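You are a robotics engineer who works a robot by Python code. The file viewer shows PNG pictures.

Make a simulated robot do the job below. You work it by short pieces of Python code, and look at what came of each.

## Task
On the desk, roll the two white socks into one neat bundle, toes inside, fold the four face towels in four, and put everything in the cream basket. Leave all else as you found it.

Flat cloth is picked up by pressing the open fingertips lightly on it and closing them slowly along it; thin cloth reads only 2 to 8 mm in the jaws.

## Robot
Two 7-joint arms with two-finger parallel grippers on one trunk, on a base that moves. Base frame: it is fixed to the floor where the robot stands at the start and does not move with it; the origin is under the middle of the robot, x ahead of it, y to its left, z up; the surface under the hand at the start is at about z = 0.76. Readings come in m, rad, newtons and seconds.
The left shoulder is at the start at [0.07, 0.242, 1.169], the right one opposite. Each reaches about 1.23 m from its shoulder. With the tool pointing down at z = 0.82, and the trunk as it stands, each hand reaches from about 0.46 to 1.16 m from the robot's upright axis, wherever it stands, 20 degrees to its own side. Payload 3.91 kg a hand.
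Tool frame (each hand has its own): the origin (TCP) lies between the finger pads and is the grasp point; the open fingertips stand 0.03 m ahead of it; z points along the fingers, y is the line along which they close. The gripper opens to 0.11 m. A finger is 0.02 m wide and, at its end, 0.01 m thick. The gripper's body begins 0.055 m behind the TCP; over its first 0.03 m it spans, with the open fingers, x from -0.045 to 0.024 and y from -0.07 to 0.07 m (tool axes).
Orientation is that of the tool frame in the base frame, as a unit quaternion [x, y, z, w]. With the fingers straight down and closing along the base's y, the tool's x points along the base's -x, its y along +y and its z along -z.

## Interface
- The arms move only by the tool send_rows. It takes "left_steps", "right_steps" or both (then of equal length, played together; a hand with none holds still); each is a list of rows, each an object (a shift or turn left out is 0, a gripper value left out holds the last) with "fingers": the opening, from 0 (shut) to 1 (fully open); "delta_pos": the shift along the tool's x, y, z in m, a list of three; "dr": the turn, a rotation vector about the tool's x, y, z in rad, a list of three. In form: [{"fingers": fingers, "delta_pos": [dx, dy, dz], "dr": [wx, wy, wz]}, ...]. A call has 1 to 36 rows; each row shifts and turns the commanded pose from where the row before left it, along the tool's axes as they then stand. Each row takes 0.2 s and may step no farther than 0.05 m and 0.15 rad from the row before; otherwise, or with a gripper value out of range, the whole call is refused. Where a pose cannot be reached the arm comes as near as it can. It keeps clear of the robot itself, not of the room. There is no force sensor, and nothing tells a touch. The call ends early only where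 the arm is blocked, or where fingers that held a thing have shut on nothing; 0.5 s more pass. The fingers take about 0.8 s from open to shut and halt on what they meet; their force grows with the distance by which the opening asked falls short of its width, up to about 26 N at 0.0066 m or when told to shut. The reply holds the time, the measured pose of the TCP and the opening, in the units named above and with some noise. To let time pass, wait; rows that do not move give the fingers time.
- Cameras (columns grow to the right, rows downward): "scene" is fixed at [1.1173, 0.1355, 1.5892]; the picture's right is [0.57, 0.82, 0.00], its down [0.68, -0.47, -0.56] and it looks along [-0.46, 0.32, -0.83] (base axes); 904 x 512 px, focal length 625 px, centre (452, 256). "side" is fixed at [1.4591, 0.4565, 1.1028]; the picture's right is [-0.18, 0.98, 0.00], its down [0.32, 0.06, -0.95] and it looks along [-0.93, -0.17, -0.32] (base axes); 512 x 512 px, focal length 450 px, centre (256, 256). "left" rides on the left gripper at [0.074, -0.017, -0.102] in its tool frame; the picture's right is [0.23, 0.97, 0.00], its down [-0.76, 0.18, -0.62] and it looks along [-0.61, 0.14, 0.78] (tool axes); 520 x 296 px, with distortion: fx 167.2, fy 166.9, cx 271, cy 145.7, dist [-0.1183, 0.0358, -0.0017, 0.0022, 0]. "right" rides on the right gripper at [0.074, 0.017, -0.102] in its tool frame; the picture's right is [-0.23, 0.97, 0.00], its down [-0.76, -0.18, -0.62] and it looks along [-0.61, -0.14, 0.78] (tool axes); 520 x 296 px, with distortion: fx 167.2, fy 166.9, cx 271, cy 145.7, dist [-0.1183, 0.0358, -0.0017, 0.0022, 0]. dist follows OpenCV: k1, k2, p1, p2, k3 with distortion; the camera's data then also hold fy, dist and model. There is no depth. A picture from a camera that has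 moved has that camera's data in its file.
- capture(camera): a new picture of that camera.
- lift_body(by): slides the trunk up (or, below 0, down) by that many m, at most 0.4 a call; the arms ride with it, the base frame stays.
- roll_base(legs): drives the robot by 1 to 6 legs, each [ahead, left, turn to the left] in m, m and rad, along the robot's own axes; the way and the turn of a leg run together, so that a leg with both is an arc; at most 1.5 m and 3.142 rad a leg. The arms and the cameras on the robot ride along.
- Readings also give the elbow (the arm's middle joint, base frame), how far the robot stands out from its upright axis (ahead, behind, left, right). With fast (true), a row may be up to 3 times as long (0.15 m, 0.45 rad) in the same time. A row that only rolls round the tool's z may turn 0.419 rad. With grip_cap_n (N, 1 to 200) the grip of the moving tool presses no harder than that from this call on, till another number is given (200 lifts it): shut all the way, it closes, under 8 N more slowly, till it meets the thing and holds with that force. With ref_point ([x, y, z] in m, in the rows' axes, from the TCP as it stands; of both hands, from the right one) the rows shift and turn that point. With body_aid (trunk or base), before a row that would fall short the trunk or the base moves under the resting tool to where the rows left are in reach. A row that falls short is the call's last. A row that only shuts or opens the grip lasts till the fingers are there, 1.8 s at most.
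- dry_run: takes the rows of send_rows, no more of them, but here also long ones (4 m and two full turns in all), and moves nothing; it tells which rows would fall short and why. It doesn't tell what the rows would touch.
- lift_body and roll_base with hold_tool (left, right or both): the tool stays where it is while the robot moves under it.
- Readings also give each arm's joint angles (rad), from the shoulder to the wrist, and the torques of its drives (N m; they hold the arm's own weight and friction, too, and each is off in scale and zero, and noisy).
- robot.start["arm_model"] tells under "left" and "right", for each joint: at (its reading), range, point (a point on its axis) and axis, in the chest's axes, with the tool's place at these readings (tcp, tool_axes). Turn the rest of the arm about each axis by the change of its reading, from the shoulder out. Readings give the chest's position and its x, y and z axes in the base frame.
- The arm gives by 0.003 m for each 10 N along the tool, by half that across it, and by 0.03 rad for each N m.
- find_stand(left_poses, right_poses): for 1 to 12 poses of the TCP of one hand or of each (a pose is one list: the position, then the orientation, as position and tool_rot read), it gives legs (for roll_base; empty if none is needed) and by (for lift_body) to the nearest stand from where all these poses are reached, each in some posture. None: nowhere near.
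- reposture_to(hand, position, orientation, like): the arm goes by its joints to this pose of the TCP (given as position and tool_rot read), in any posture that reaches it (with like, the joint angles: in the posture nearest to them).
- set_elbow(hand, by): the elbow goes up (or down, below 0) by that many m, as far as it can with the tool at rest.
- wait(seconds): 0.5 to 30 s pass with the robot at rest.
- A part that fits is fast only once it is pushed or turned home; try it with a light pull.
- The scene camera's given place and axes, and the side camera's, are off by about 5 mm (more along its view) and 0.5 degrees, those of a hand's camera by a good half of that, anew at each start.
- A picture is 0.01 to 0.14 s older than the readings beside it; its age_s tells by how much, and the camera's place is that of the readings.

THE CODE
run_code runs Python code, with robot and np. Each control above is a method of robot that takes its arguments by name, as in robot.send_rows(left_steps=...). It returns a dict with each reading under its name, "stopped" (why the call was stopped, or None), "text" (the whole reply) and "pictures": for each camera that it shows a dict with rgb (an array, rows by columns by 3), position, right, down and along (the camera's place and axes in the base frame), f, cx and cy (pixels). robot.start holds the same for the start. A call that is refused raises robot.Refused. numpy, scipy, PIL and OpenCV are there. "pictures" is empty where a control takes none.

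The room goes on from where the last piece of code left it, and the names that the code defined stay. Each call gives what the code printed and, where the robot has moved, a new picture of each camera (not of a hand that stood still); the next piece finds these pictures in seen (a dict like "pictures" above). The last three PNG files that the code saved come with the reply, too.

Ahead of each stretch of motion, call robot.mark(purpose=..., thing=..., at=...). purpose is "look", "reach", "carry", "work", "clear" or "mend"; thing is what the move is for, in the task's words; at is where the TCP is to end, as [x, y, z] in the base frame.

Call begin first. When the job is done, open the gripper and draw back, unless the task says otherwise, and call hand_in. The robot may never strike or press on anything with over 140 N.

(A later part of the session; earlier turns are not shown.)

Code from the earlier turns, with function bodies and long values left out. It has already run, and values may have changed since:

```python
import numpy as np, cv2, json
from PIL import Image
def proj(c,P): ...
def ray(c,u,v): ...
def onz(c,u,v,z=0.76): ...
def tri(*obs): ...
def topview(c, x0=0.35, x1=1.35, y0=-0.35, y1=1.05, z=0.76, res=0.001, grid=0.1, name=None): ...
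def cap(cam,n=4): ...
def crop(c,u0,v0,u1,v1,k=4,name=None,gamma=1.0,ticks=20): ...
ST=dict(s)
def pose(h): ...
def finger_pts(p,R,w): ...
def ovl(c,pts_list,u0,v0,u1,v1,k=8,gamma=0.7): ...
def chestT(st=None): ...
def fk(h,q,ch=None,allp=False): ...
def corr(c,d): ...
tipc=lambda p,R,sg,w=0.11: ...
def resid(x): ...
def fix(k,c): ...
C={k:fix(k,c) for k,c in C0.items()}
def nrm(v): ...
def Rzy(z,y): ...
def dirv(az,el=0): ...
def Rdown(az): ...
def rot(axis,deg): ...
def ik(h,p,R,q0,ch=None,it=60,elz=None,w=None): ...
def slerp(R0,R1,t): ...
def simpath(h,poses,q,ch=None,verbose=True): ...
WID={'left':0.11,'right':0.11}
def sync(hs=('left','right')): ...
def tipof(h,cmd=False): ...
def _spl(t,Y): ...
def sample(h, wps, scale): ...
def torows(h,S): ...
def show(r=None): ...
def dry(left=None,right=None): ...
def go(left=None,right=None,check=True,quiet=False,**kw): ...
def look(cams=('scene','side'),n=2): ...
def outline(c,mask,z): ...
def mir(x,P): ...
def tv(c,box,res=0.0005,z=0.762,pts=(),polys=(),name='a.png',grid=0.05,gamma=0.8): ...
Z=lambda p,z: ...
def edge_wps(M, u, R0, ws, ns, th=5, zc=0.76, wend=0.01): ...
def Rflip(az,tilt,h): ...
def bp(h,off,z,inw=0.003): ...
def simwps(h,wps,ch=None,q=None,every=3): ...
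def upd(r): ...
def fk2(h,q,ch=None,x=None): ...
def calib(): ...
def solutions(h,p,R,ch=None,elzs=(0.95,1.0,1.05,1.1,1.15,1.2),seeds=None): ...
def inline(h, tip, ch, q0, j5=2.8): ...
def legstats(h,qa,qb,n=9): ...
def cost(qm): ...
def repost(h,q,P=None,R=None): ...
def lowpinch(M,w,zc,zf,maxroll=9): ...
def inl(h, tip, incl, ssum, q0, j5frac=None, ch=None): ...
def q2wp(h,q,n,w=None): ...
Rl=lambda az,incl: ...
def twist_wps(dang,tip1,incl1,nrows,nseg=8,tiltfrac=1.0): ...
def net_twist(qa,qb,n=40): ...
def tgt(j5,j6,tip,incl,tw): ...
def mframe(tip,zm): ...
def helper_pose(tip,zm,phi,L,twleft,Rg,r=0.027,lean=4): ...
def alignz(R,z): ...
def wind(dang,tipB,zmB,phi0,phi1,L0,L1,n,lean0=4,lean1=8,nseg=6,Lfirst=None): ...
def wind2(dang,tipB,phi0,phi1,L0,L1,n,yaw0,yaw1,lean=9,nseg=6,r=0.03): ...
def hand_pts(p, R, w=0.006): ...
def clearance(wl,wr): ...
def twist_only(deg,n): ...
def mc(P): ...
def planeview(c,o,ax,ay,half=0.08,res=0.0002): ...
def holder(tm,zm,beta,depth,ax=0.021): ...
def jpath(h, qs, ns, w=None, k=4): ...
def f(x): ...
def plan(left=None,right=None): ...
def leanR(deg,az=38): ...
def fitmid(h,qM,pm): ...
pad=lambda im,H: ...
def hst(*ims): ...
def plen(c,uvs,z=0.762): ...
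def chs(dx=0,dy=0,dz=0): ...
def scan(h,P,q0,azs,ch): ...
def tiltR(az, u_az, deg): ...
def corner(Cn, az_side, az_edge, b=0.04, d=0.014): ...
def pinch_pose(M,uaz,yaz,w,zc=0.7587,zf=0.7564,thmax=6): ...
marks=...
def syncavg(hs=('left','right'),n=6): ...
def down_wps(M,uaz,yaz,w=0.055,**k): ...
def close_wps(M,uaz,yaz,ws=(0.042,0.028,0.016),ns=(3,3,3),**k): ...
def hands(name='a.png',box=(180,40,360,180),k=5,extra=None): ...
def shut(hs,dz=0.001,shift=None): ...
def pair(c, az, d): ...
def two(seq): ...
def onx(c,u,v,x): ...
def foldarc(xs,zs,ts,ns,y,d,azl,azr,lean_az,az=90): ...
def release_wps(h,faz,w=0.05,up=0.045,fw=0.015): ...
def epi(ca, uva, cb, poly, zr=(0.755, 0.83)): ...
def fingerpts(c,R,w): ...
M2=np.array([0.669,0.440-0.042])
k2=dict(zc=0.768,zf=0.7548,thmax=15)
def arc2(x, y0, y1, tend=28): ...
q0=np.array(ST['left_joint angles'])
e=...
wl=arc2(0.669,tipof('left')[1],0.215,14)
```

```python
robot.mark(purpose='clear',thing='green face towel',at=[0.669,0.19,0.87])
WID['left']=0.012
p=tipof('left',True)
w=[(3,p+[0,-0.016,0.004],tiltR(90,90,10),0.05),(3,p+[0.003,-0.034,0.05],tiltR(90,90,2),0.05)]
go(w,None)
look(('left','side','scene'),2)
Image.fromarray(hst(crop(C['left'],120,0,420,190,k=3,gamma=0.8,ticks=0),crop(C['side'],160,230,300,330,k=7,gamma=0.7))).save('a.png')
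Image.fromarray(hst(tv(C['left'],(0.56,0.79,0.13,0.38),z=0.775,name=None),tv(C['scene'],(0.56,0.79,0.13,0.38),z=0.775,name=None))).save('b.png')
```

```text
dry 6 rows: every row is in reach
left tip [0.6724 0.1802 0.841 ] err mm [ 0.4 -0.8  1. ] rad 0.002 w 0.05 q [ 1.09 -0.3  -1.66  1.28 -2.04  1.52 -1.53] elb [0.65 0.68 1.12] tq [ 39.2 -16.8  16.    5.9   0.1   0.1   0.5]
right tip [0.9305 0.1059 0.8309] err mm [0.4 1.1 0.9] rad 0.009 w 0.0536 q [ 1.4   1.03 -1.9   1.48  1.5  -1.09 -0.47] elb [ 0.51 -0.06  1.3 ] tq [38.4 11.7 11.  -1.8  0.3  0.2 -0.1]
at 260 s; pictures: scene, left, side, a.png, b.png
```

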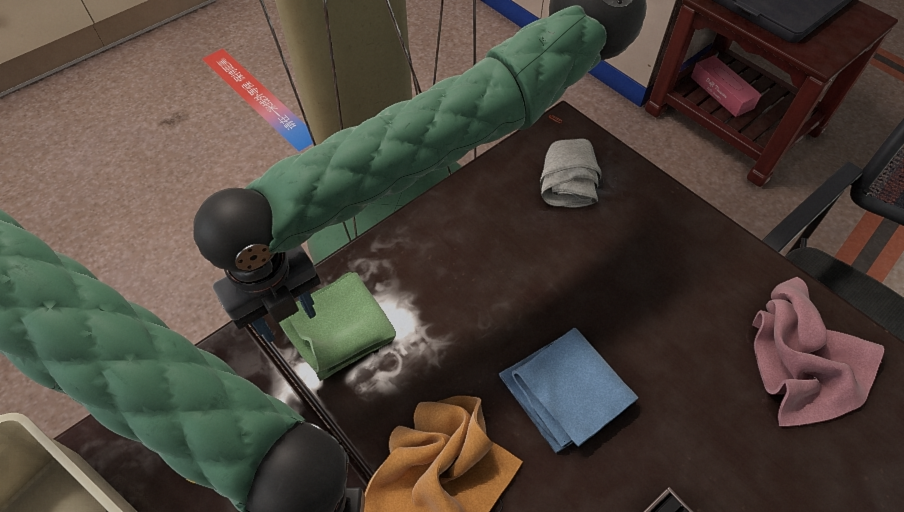

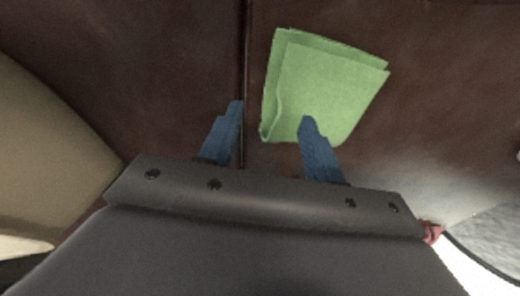

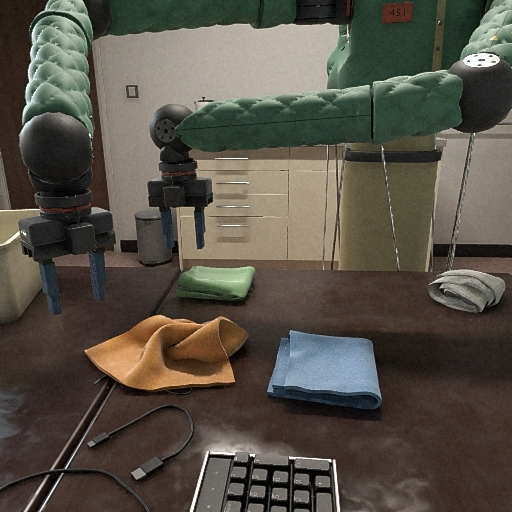

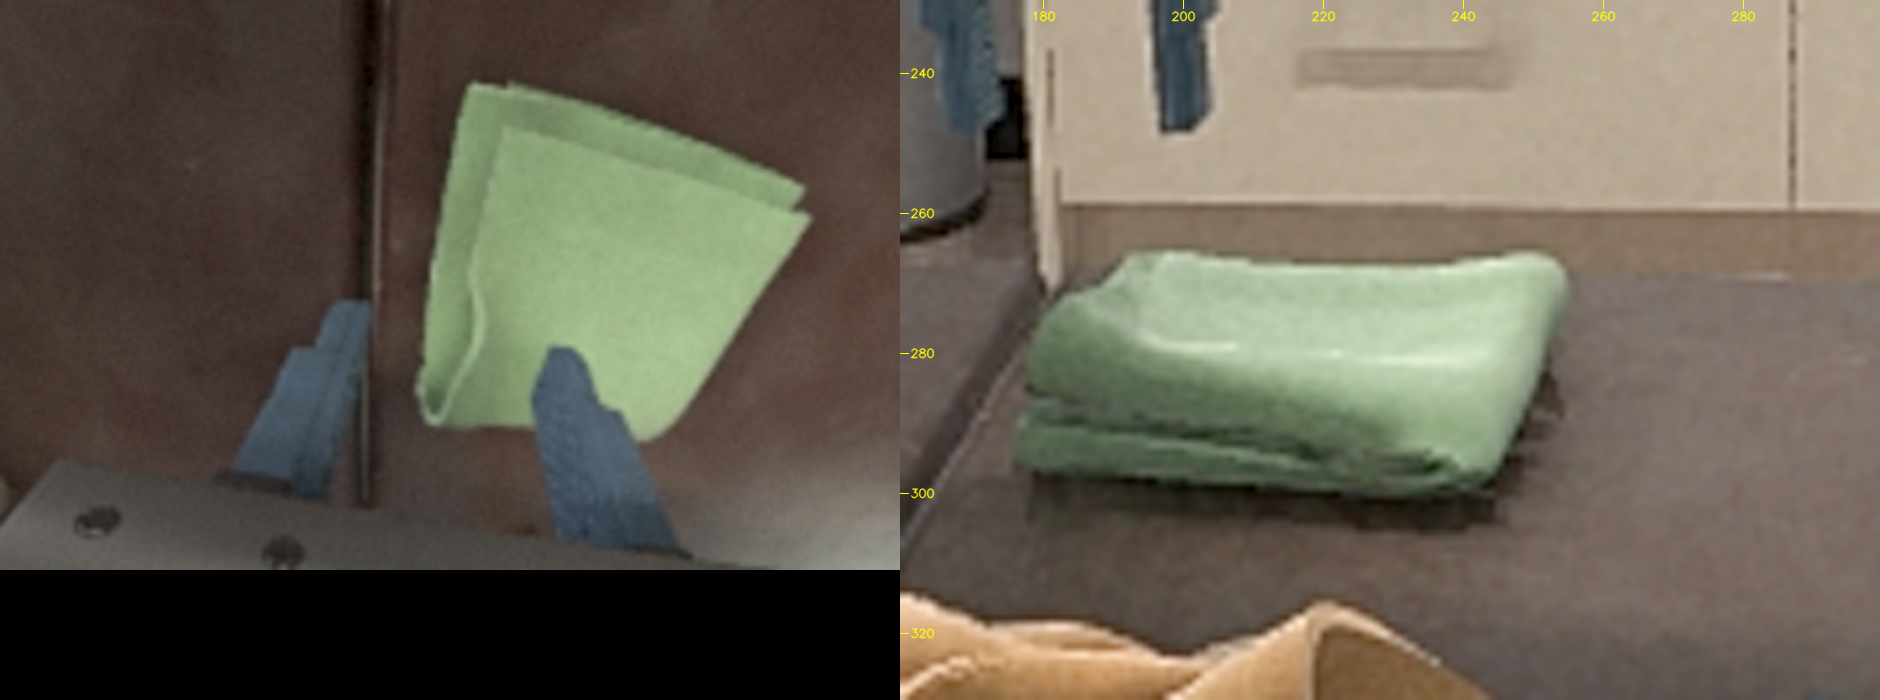

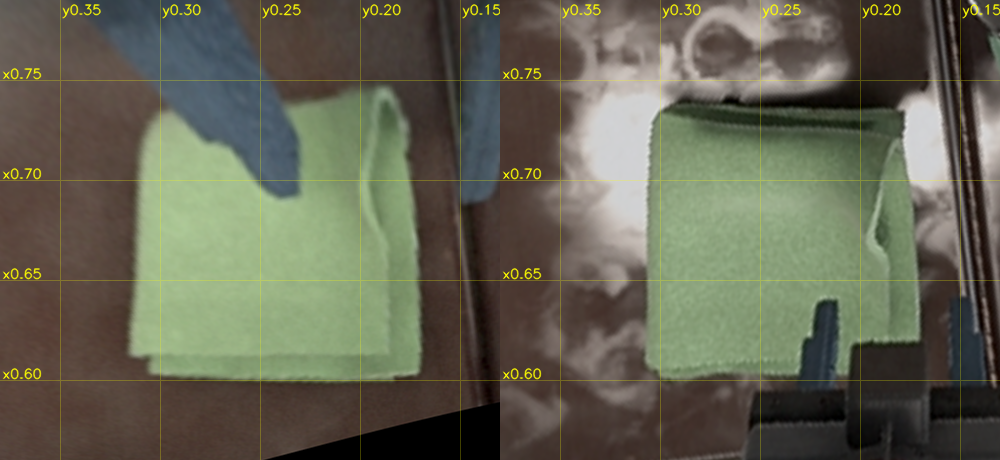

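```python
CGR=dict(C);sync()
ML=corner((0.978,0.344),200,-73,b=0.036,d=0.015);kL=dict(zc=0.7620,zf=0.7558,thmax=10)
cL_,RL_=pinch_pose(ML,18,198,0.052,**kL);print(ML,cL_)
wl=[(5,(0.78,0.26,0.885),Rdown(135),None),(7,cL_+[0.004,0,0.06],RL_,0.052)]
print(clearance(wl,[(12,None,None,None)]));simwps('left',wl,every=4)
robot.mark(purpose='reach',thing='orange face towel',at=[float(a) for a in cL_+[0,0,0.03]])
go(wl,None)
look(('left','right','side','scene'),3)
PO2=tri((C['right'],266.5,108.5),(C['side'],83.5,350));print(PO2)
MR=corner(PO2[0],146,53,b=0.036,d=0.015);kR=dict(zc=0.7610,zf=0.7555,thmax=10)
cR_,RR_=pinch_pose(MR,-35,145,0.052,**kR)
im=marks(C['left'],fingerpts(cL_,RL_,0.052),k=4)[0:700,600:1600];im2=marks(C['right'],fingerpts(cR_,RR_,0.052),k=4)[100:800,700:1600]
Image.fromarray(hst(im,im2)).save('a.png')
Image.fromarray(hst(tv(C['left'],(0.88,1.04,0.22,0.38),res=0.00025,z=0.763,grid=0.02,name=None),tv(C['right'],(0.86,1.02,0.06,0.22),res=0.00025,z=0.765,grid=0.02,name=None))).save('b.png')
```

```text
[0.94855664 0.3173427 ] [0.97328411 0.32537715 0.7594    ]
[0.138 0.122 0.099 0.082 0.074 0.07  0.07  0.045 0.042 0.061 0.076 0.092]
left 3 [0.76 0.25 0.91] [ 1.09 -0.17 -1.52  1.34 -2.06  1.59 -1.04] err 0.000 elb [0.68 0.74 1.12]
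left 7 [0.87 0.29 0.89] [ 1.07 -0.15 -1.39  1.12 -2.09  1.58 -0.61] err 0.000 elb [0.68 0.75 1.11]
left 11 [0.98 0.33 0.85] [ 1.08 -0.24 -1.28  0.72 -2.1   1.49 -0.35] err 0.000 elb [0.67 0.7  1.12]
dry 15 rows: every row is in reach
left tip [0.9775 0.3259 0.8195] err mm [0.3 0.6 0.1] rad 0.006 w 0.0531 q [ 1.08 -0.24 -1.29  0.72 -2.08  1.48 -0.35] elb [0.66 0.71 1.13] tq [ 50.5 -13.2  10.1   7.9   0.2   0.1   0.6]
right tip [0.9305 0.1059 0.8309] err mm [0. 0. 0.] rad 0.000 w 0.0536 q [ 1.4   1.03 -1.9   1.48  1.5  -1.08 -0.47] elb [ 0.51 -0.06  1.3 ] tq [39.9 11.4 10.5 -1.   0.4  0.1 -0.2]
(array([0.94775478, 0.11395337, 0.76832036]), array([0.0019, 0.0019]))
at 264 s; pictures: scene, left, side, a.png, b.png
```

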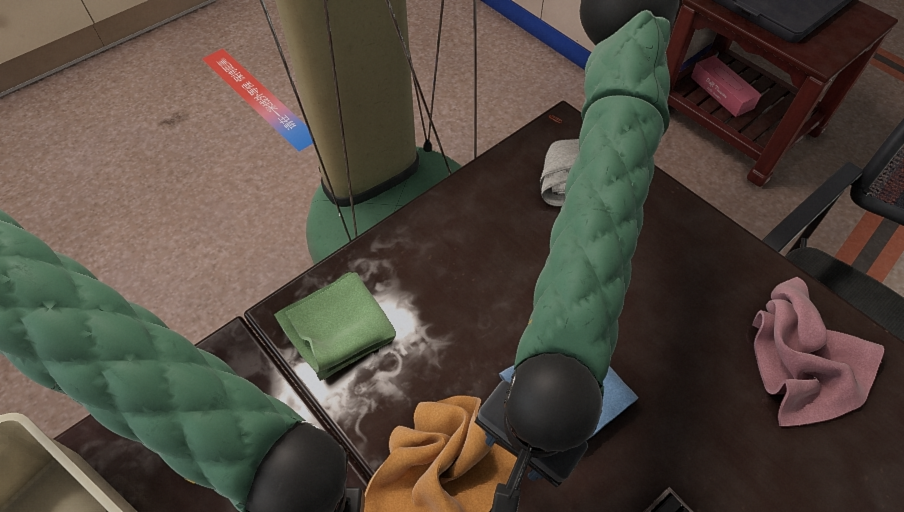

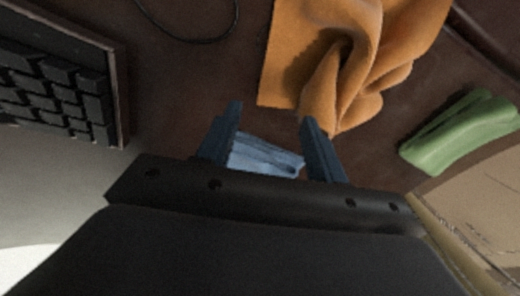

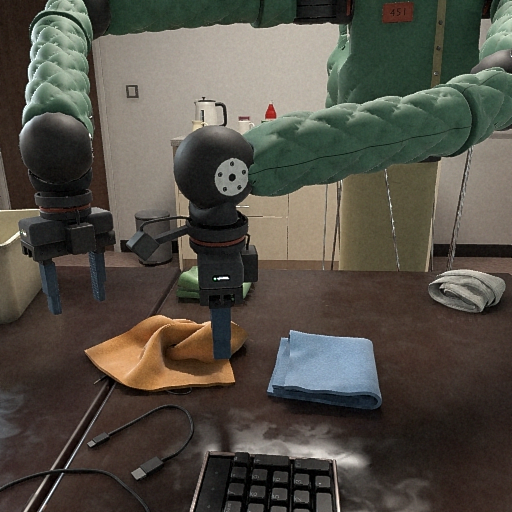

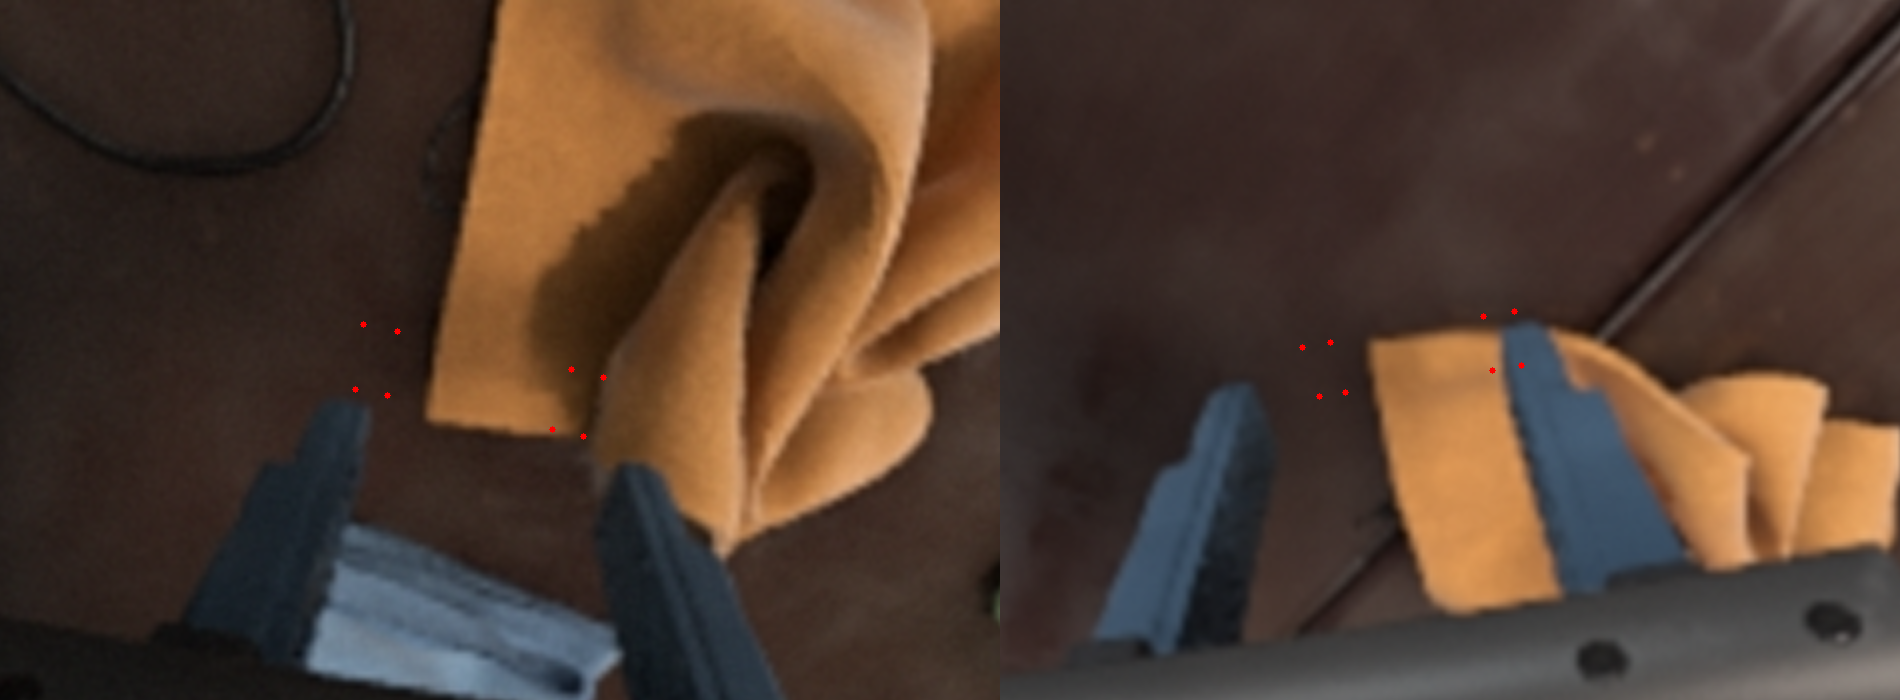

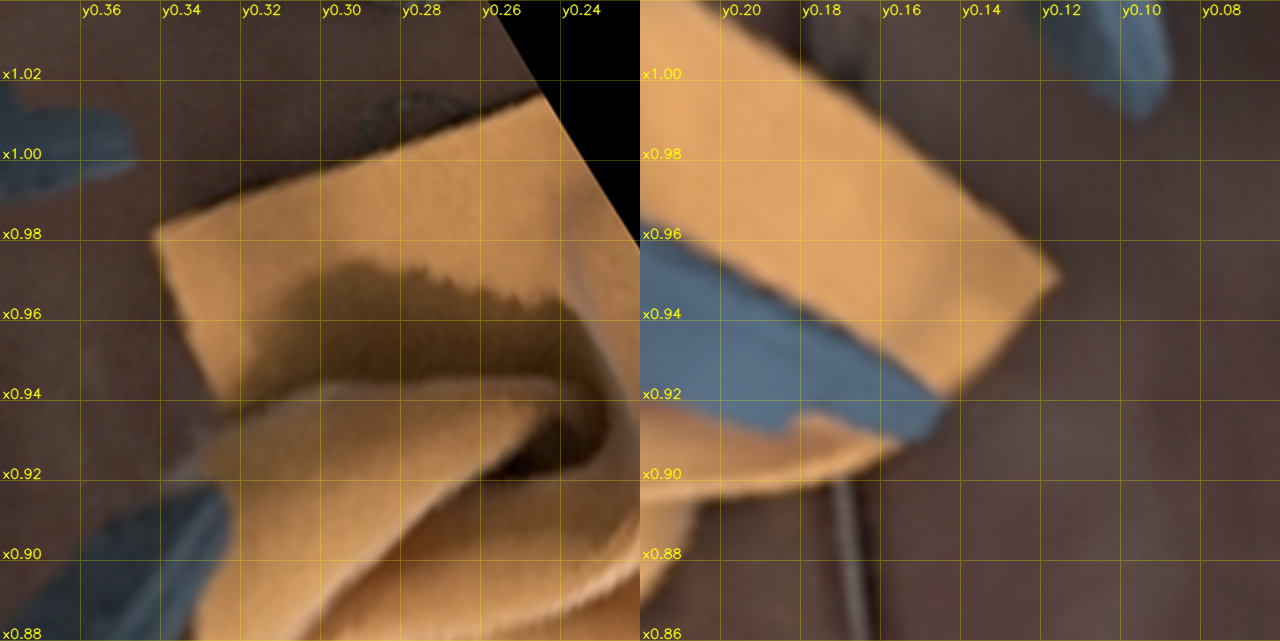

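```python
sync()
ML=np.array([0.9535,0.3165]);MR=np.array([0.933,0.151])
kL=dict(zc=0.7615,zf=0.7555,thmax=11);kR=dict(zc=0.7605,zf=0.7550,thmax=11)
cL_,RL_=pinch_pose(ML,19,199,0.050,**kL);cR_,RR_=pinch_pose(MR,-42,138,0.052,**kR)
wl=[(3,cL_+0.010*dirv(19)+[0,0,0.016],RL_,0.050),(3,cL_,RL_,0.050)]+close_wps(ML,19,199,ws=(0.038,0.027,0.017),ns=(3,3,3),**kL)
wr=[(3,cR_+[0,0,0.014],RR_,0.052),(3,cR_,RR_,0.052)]+close_wps(MR,-42,138,ws=(0.039,0.028,0.017),ns=(3,3,3),**kR)
cle=clearance(wl,wr);print(cle);simwps('left',wl,every=15)
def wsp(wl,wr):
    Sl=sample('left',wl,1.0);Sr=sample('right',wr,1.0)
    return np.round([np.linalg.norm((p-0.23*R[:,2])-(p2-0.23*R2[:,2])) for (p,R,w),(p2,R2,w2) in zip(Sl,Sr)],3)
print(wsp(wl,wr));dry(wl,wr)
```

```text
[0.086 0.077 0.073 0.072 0.069 0.066 0.065 0.064 0.063 0.063 0.062 0.062
 0.062 0.061 0.061]
left 14 [0.97 0.32 0.79] [ 1.04 -0.31 -1.27  0.53 -2.05  1.43 -0.44] err 0.000 elb [0.65 0.67 1.11]
[0.232 0.225 0.222 0.221 0.219 0.217 0.217 0.217 0.217 0.218 0.22  0.221
 0.223 0.224 0.226]
dry 15 rows: every row is in reach
at 264 s; pictures: scene, side
```

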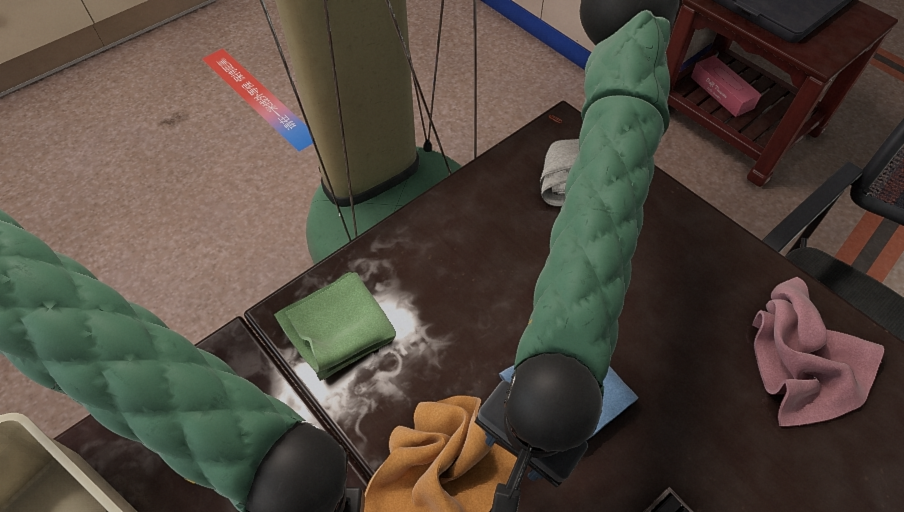

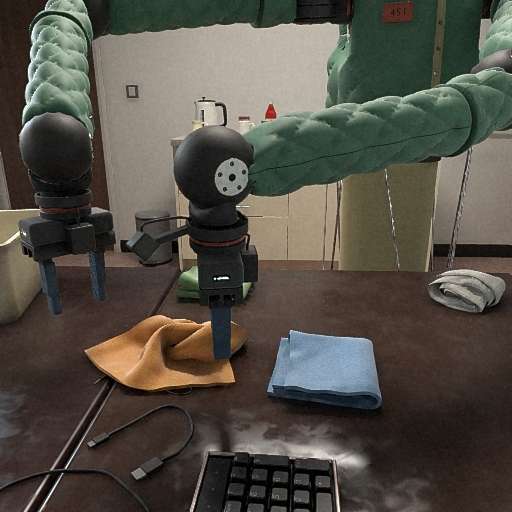

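```python
robot.mark(purpose='reach',thing='orange face towel',at=[float(a) for a in cL_+[0,0,0.03]])
ok=True
try: go(wl,wr,check=False)
except RuntimeError as e: print(e);ok=False
look(('left','right'),2);a=hst(*[crop(C[h],180,40,360,180,k=4,gamma=0.8,ticks=0) for h in('left','right')])
if max(ST['left_grip_width'],ST['right_grip_width'])<0.022:
    shut(('left','right'),dz=0.0005,shift={'left':-0.004*dirv(19),'right':-0.004*dirv(-42)})
look(('left','right','side'),2);b=hst(*[crop(C[h],180,40,360,180,k=4,gamma=0.8,ticks=0) for h in('left','right')])
Image.fromarray(np.vstack([a,b])).save('a.png');crop(C['side'],70,300,270,420,k=6,gamma=0.7,name='b.png')
```

```text
left tip [0.9638 0.3195 0.7641] err mm [2.2 0.2 4.3] rad 0.003 w 0.0162 q [ 1.04 -0.31 -1.28  0.53 -2.04  1.43 -0.44] elb [0.64 0.67 1.12] tq [ 40.  -14.7   5.    7.    0.1  -0.2   0.4]
right tip [0.942  0.1431 0.7631] err mm [ 2.3 -1.9  4.3] rad 0.017 w 0.0167 q [ 1.28  0.91 -1.86  1.27  1.71 -1.1  -0.5 ] elb [ 0.55 -0.01  1.25] tq [31.3  6.8  5.1  6.   2.7 -0.1  0.1]
left tip [0.9592 0.3182 0.7651] err mm [1.4 0.3 4.7] rad 0.003 w 0.0055 q [ 1.04 -0.31 -1.28  0.55 -2.04  1.43 -0.43] elb [0.64 0.68 1.11] tq [ 41.  -15.1   5.8   5.8   0.1   0.    0.6]
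right tip [0.9373 0.1481 0.7623] err mm [1.  0.1 2.9] rad 0.003 w 0.0055 q [ 1.28  0.9  -1.85  1.28  1.72 -1.11 -0.52] elb [ 0.55 -0.01  1.25] tq [35.3 10.8  5.5  0.2  1.   0.3  0. ]
at 268 s; pictures: scene, right, left, side, a.png, b.png
```

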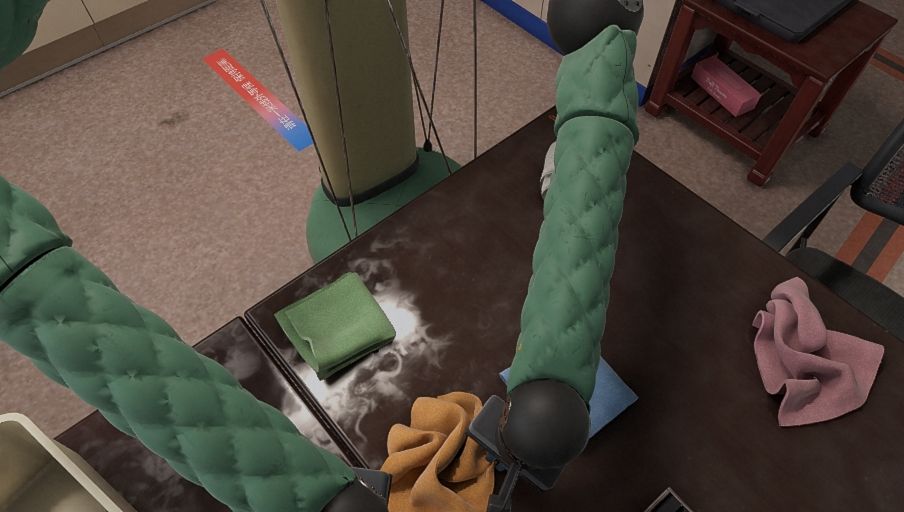

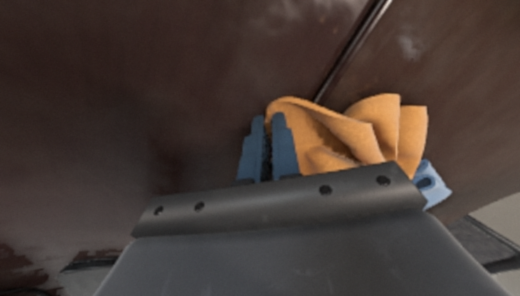

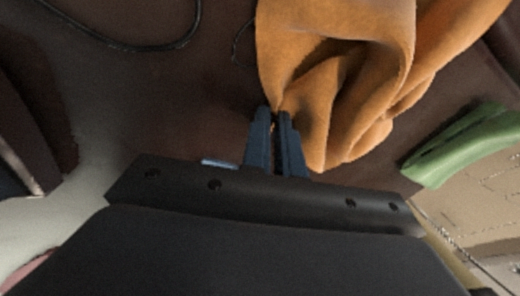

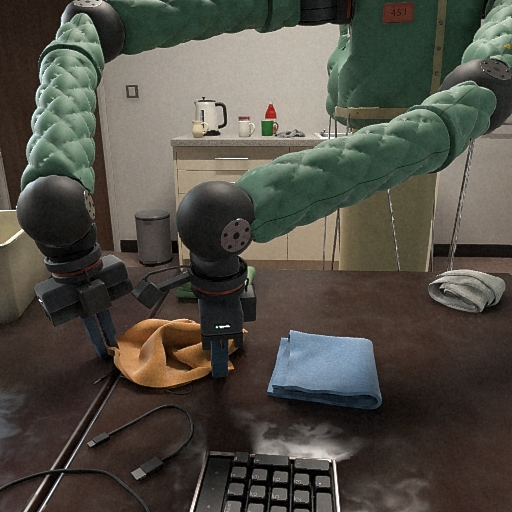

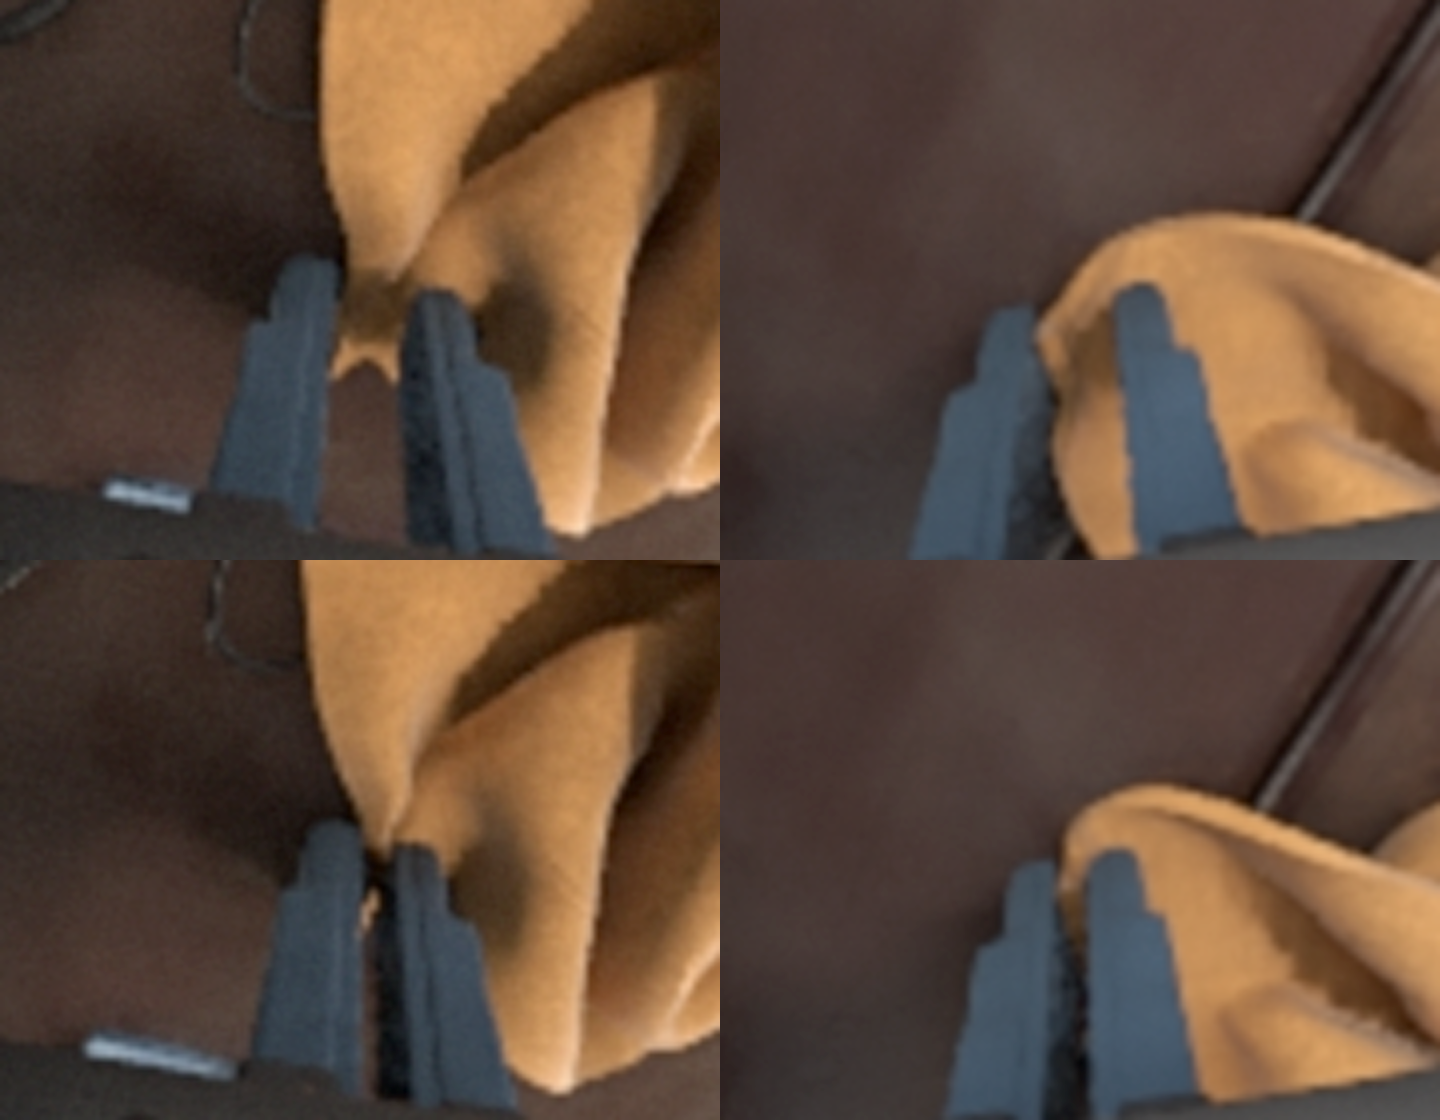

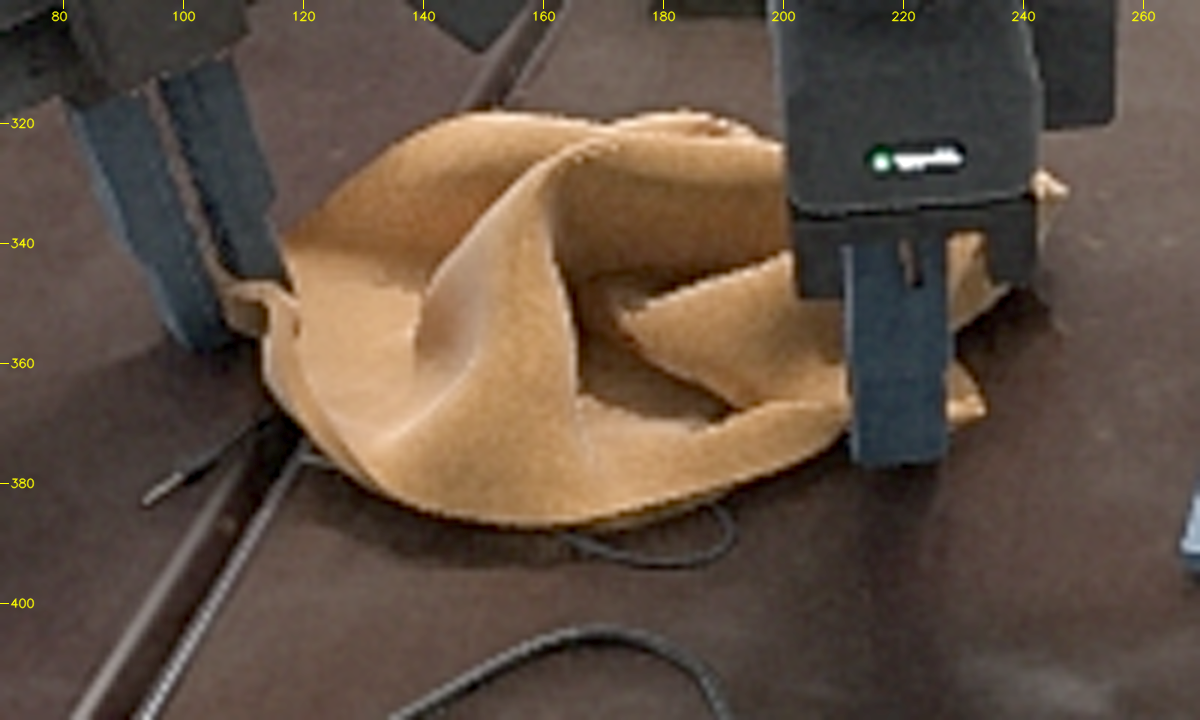

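```python
CO2=dict(C)
wl=[(2,(0.956,0.322,0.79),None,None),(3,(0.945,0.332,0.85),Rdown(192),None)]
wr=[(2,(0.937,0.143,0.79),None,None),(3,(0.935,0.137,0.85),Rdown(155),None)]
print(clearance(wl,wr))
robot.mark(purpose='work',thing='orange face towel',at=[0.945,0.332,0.88])
go(wl,wr)
look(('left','right','side'),2);b=hst(*[crop(C[h],180,40,360,180,k=4,gamma=0.8,ticks=0) for h in('left','right')])
Image.fromarray(b).save('a.png');crop(C['side'],50,250,270,420,k=6,gamma=0.7,name='b.png')
```

```text
[0.06  0.065 0.062 0.053 0.048]
dry 6 rows: every row is in reach
left tip [0.9455 0.3317 0.8505] err mm [ 0.4 -0.3  0.5] rad 0.007 w 0.0028 q [ 1.07 -0.14 -1.33  1.   -2.16  1.53 -0.27] elb [0.67 0.76 1.11] tq [ 50.4 -12.8  14.4   6.7  -0.2  -0.1   0.4]
right tip [0.9338 0.1367 0.8503] err mm [-1.2 -0.4  0.3] rad 0.007 w 0.005 q [ 1.42  1.02 -1.89  1.52  1.5  -1.11 -0.6 ] elb [ 0.52 -0.05  1.3 ] tq [39.4  9.6 10.9 -1.2  0.3  0.  -0. ]
at 270 s; pictures: scene, right, left, side, a.png, b.png
```

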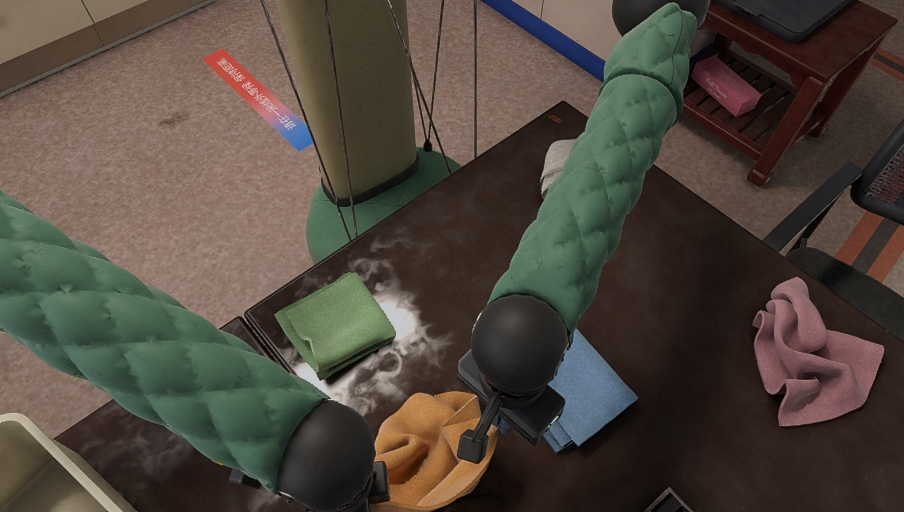

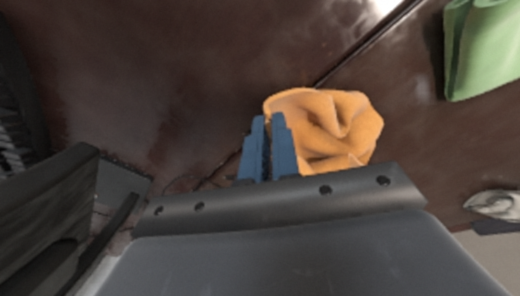

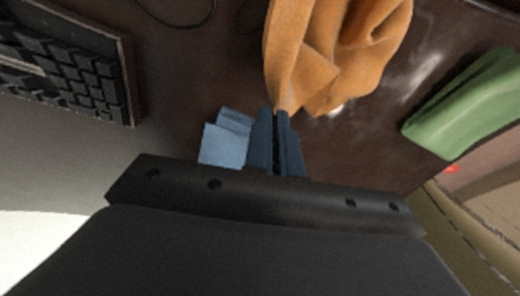

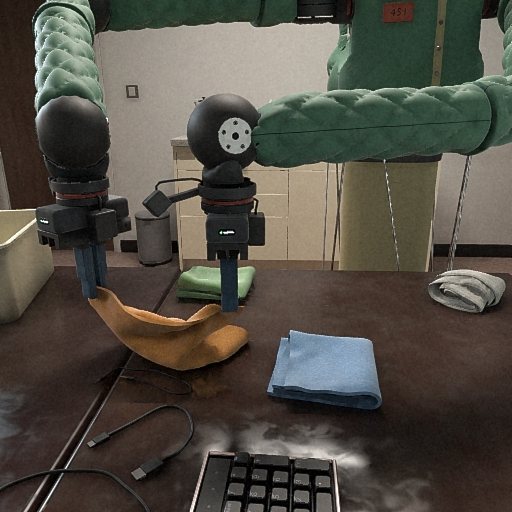

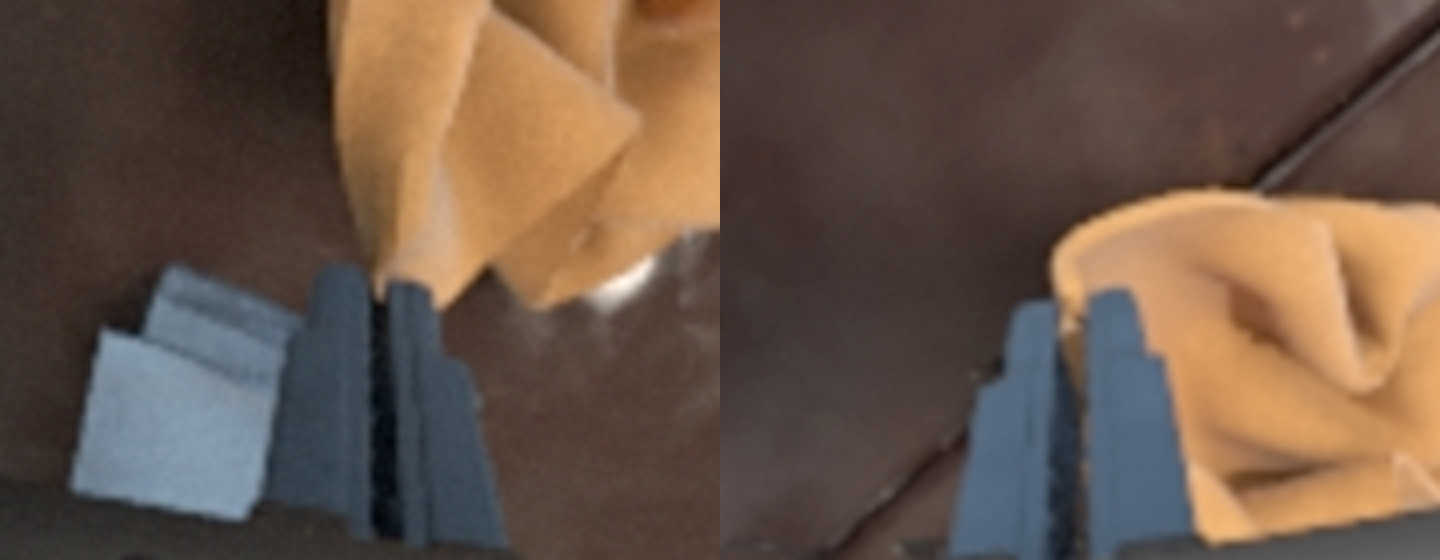

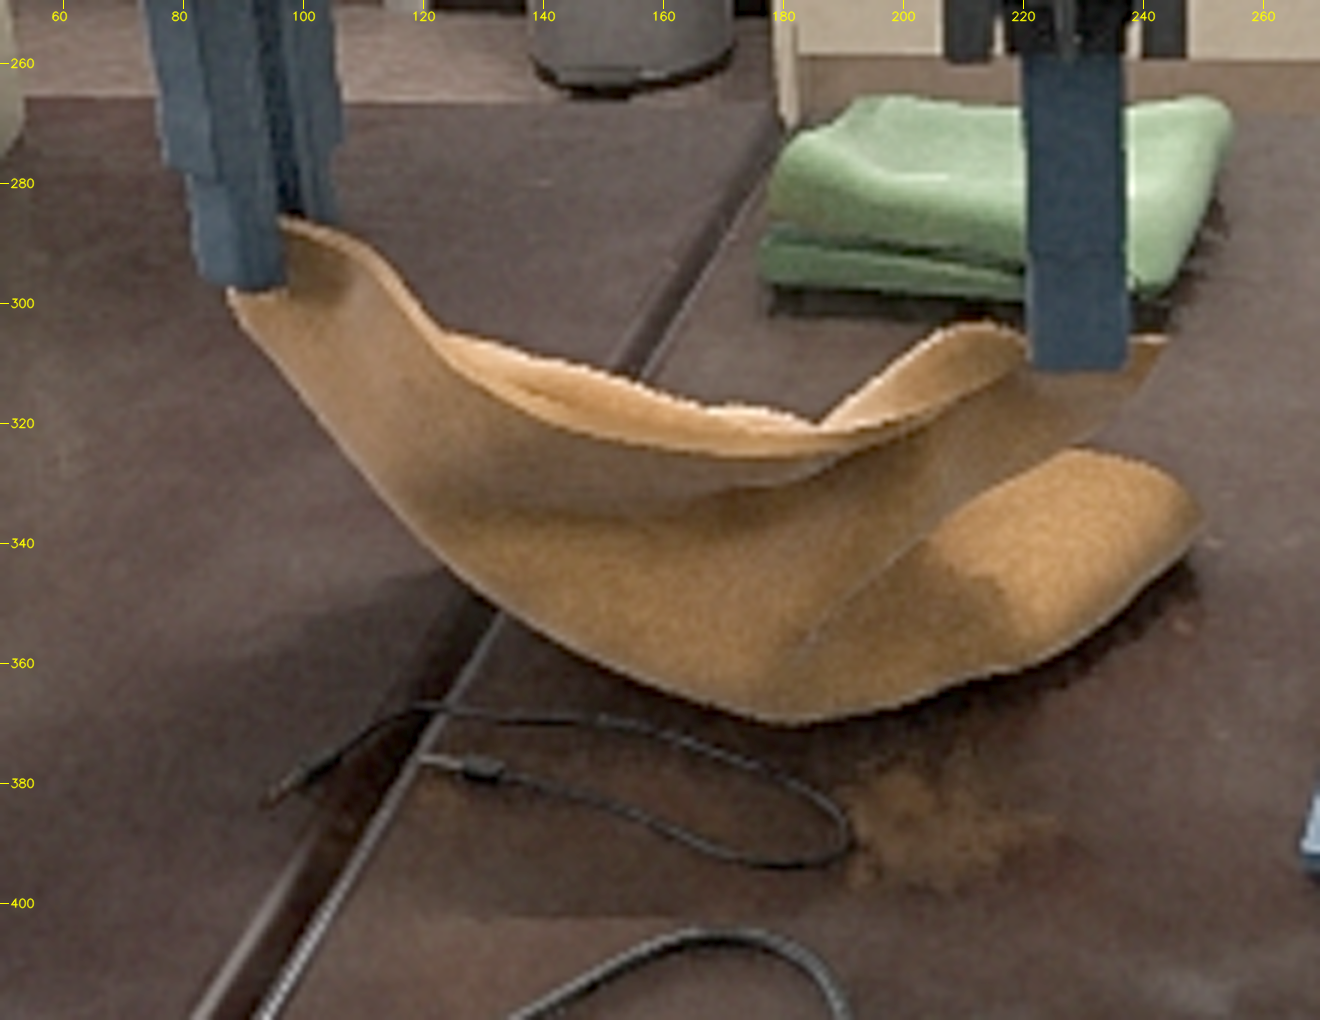

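```python
wl,wr=two([(4,(0.885,0.24,0.95),88.5,0.207,Rdown(185),Rdown(170)),(4,(0.82,0.31,1.025),90,0.213,Rdown(180),Rdown(180)),(7,(0.80,0.47,1.025),90,0.215,Rdown(180),Rdown(180))])
print(clearance(wl,wr));simwps('left',wl,every=5);simwps('right',wr,every=5)
robot.mark(purpose='work',thing='orange face towel',at=[0.80,0.578,1.055])
go(wl,wr)
look(('left','right','side','scene'),2)
Image.fromarray(hst(crop(C['side'],240,130,440,340,k=4,gamma=0.7),crop(C['scene'],400,100,700,380,k=3,gamma=0.8))).save('a.png')
```

```text
[0.049 0.05  0.052 0.055 0.058 0.059 0.059 0.06  0.061 0.061 0.062 0.062
 0.062 0.062 0.062]
left 4 [0.87 0.35 1.  ] [ 1.12 -0.02 -1.3   1.39 -2.08  1.74 -0.22] err 0.000 elb [0.7  0.82 1.13]
left 9 [0.81 0.46 1.06] [ 1.11  0.19 -1.25  1.74 -2.01  1.84 -0.17] err 0.000 elb [0.7  0.94 1.13]
left 14 [0.8  0.58 1.06] [ 1.07  0.39 -1.21  1.91 -1.97  1.85 -0.21] err 0.000 elb [0.67 1.04 1.12]
right 4 [0.87 0.14 1.  ] [ 1.57  1.19 -1.87  1.8   1.49 -1.27 -0.82] err 0.000 elb [ 0.46 -0.11  1.34]
right 9 [0.81 0.25 1.06] [ 1.63  1.16 -1.85  2.02  1.48 -1.35 -0.69] err 0.000 elb [ 0.47 -0.1   1.36]
right 14 [0.8  0.36 1.06] [ 1.61  1.   -1.84  2.08  1.46 -1.35 -0.47] err 0.000 elb [ 0.55 -0.05  1.36]
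dry 15 rows: every row is in reach
left tip [0.7983 0.5771 1.0242] err mm [-1.7 -0.4 -0.8] rad 0.003 w 0.0028 q [ 1.18  0.42 -1.33  1.91 -1.9   1.74 -0.16] elb [0.67 1.06 1.17] tq [44.3  0.2 18.6  3.9 -0.1  0.1  0.4]
right tip [0.8005 0.3625 1.0254] err mm [ 0.4 -0.2  0.4] rad 0.007 w 0.0049 q [ 1.61  1.01 -1.84  2.08  1.46 -1.35 -0.48] elb [ 0.53 -0.05  1.36] tq [34.7  3.2 12.1 -0.4  0.5  0.3 -0.1]
at 275 s; pictures: scene, right, left, side, a.png
```

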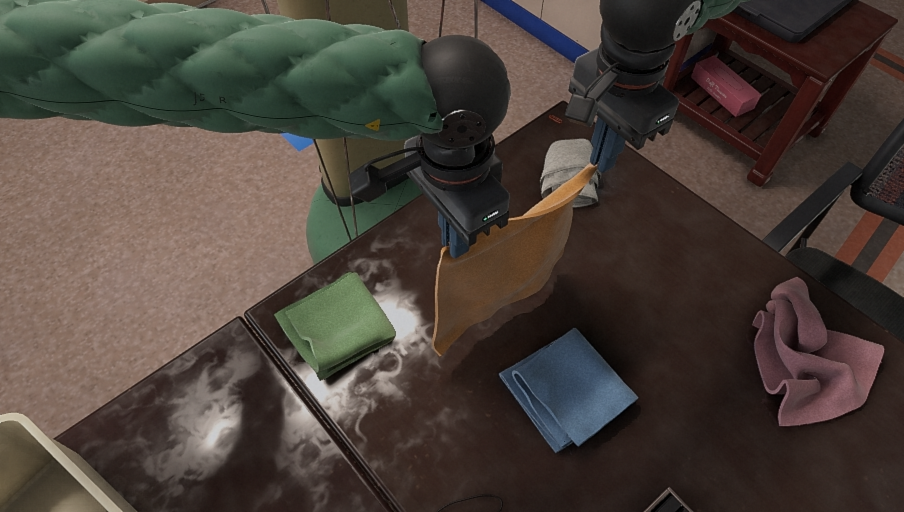

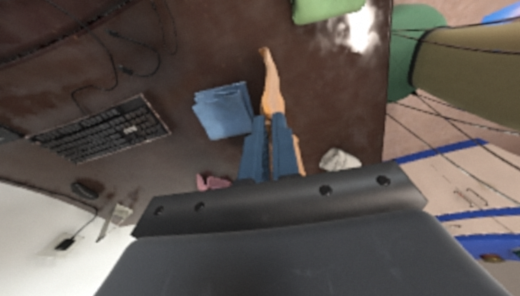

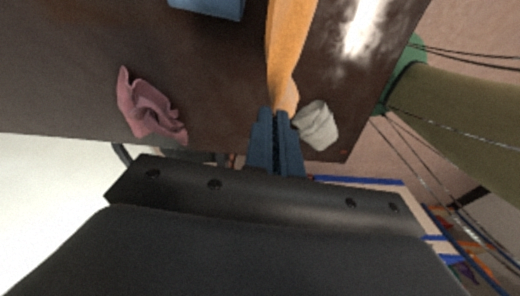

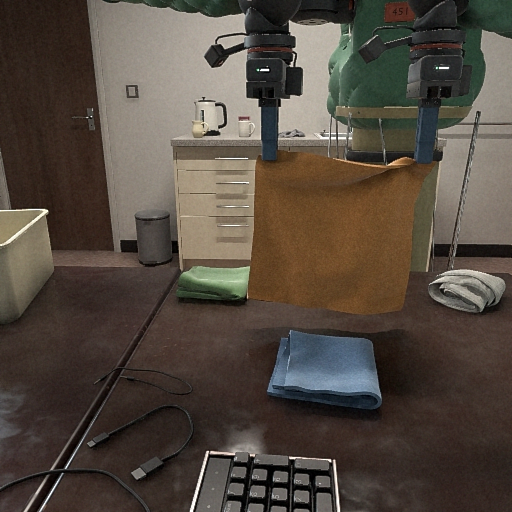

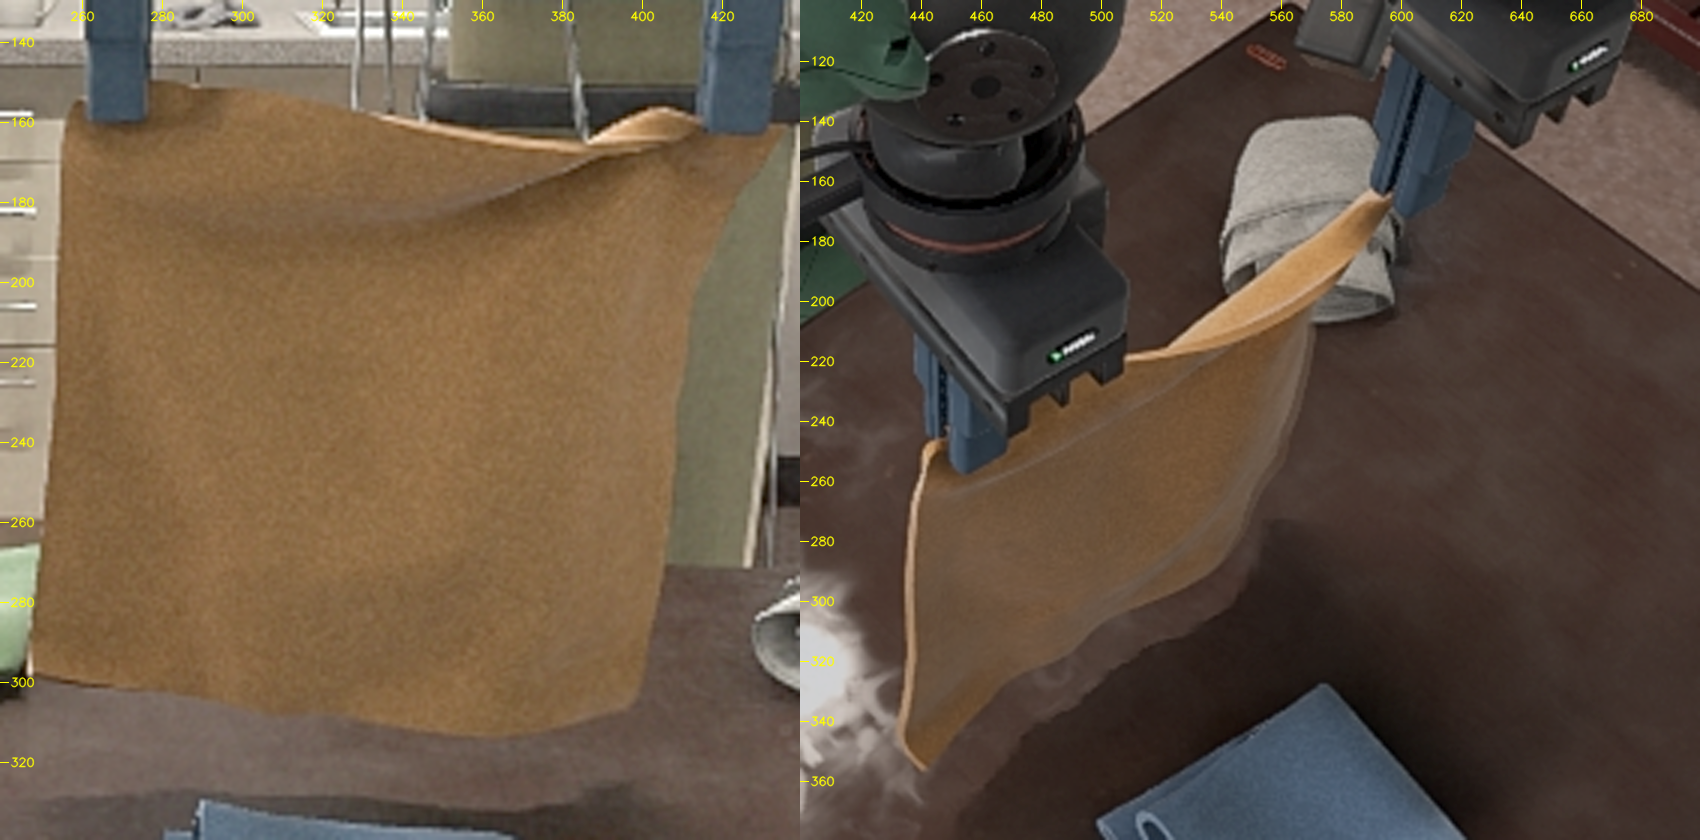

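```python
import time
ims=[]
for i in range(3):
    look(('side','scene','left'),1)
    ims.append(hst(crop(C['side'],240,130,450,340,k=3,gamma=0.7),crop(C['scene'],400,140,640,380,k=2,gamma=0.8),crop(C['left'],200,0,360,160,k=4,gamma=0.8)));time.sleep(0.7)
Image.fromarray(np.vstack([ims[0],ims[2]])).save('a.png')
cd=C['side']
for uv in[(256,155),(247,298),(398,306),(412,205),(436,161),(278,150.5)]: print(uv,np.round(onx(cd,*uv,0.80),4))
```

```text
(256, 155) [0.8    0.3416 1.0306]
(247, 298) [0.8    0.326  0.8006]
(398, 306) [0.8    0.5641 0.8047]
(412, 205) [0.8    0.5683 0.9639]
(436, 161) [0.8    0.5936 1.0265]
(278, 150.5) [0.8    0.374  1.0376]
at 276 s; pictures: a.png
```

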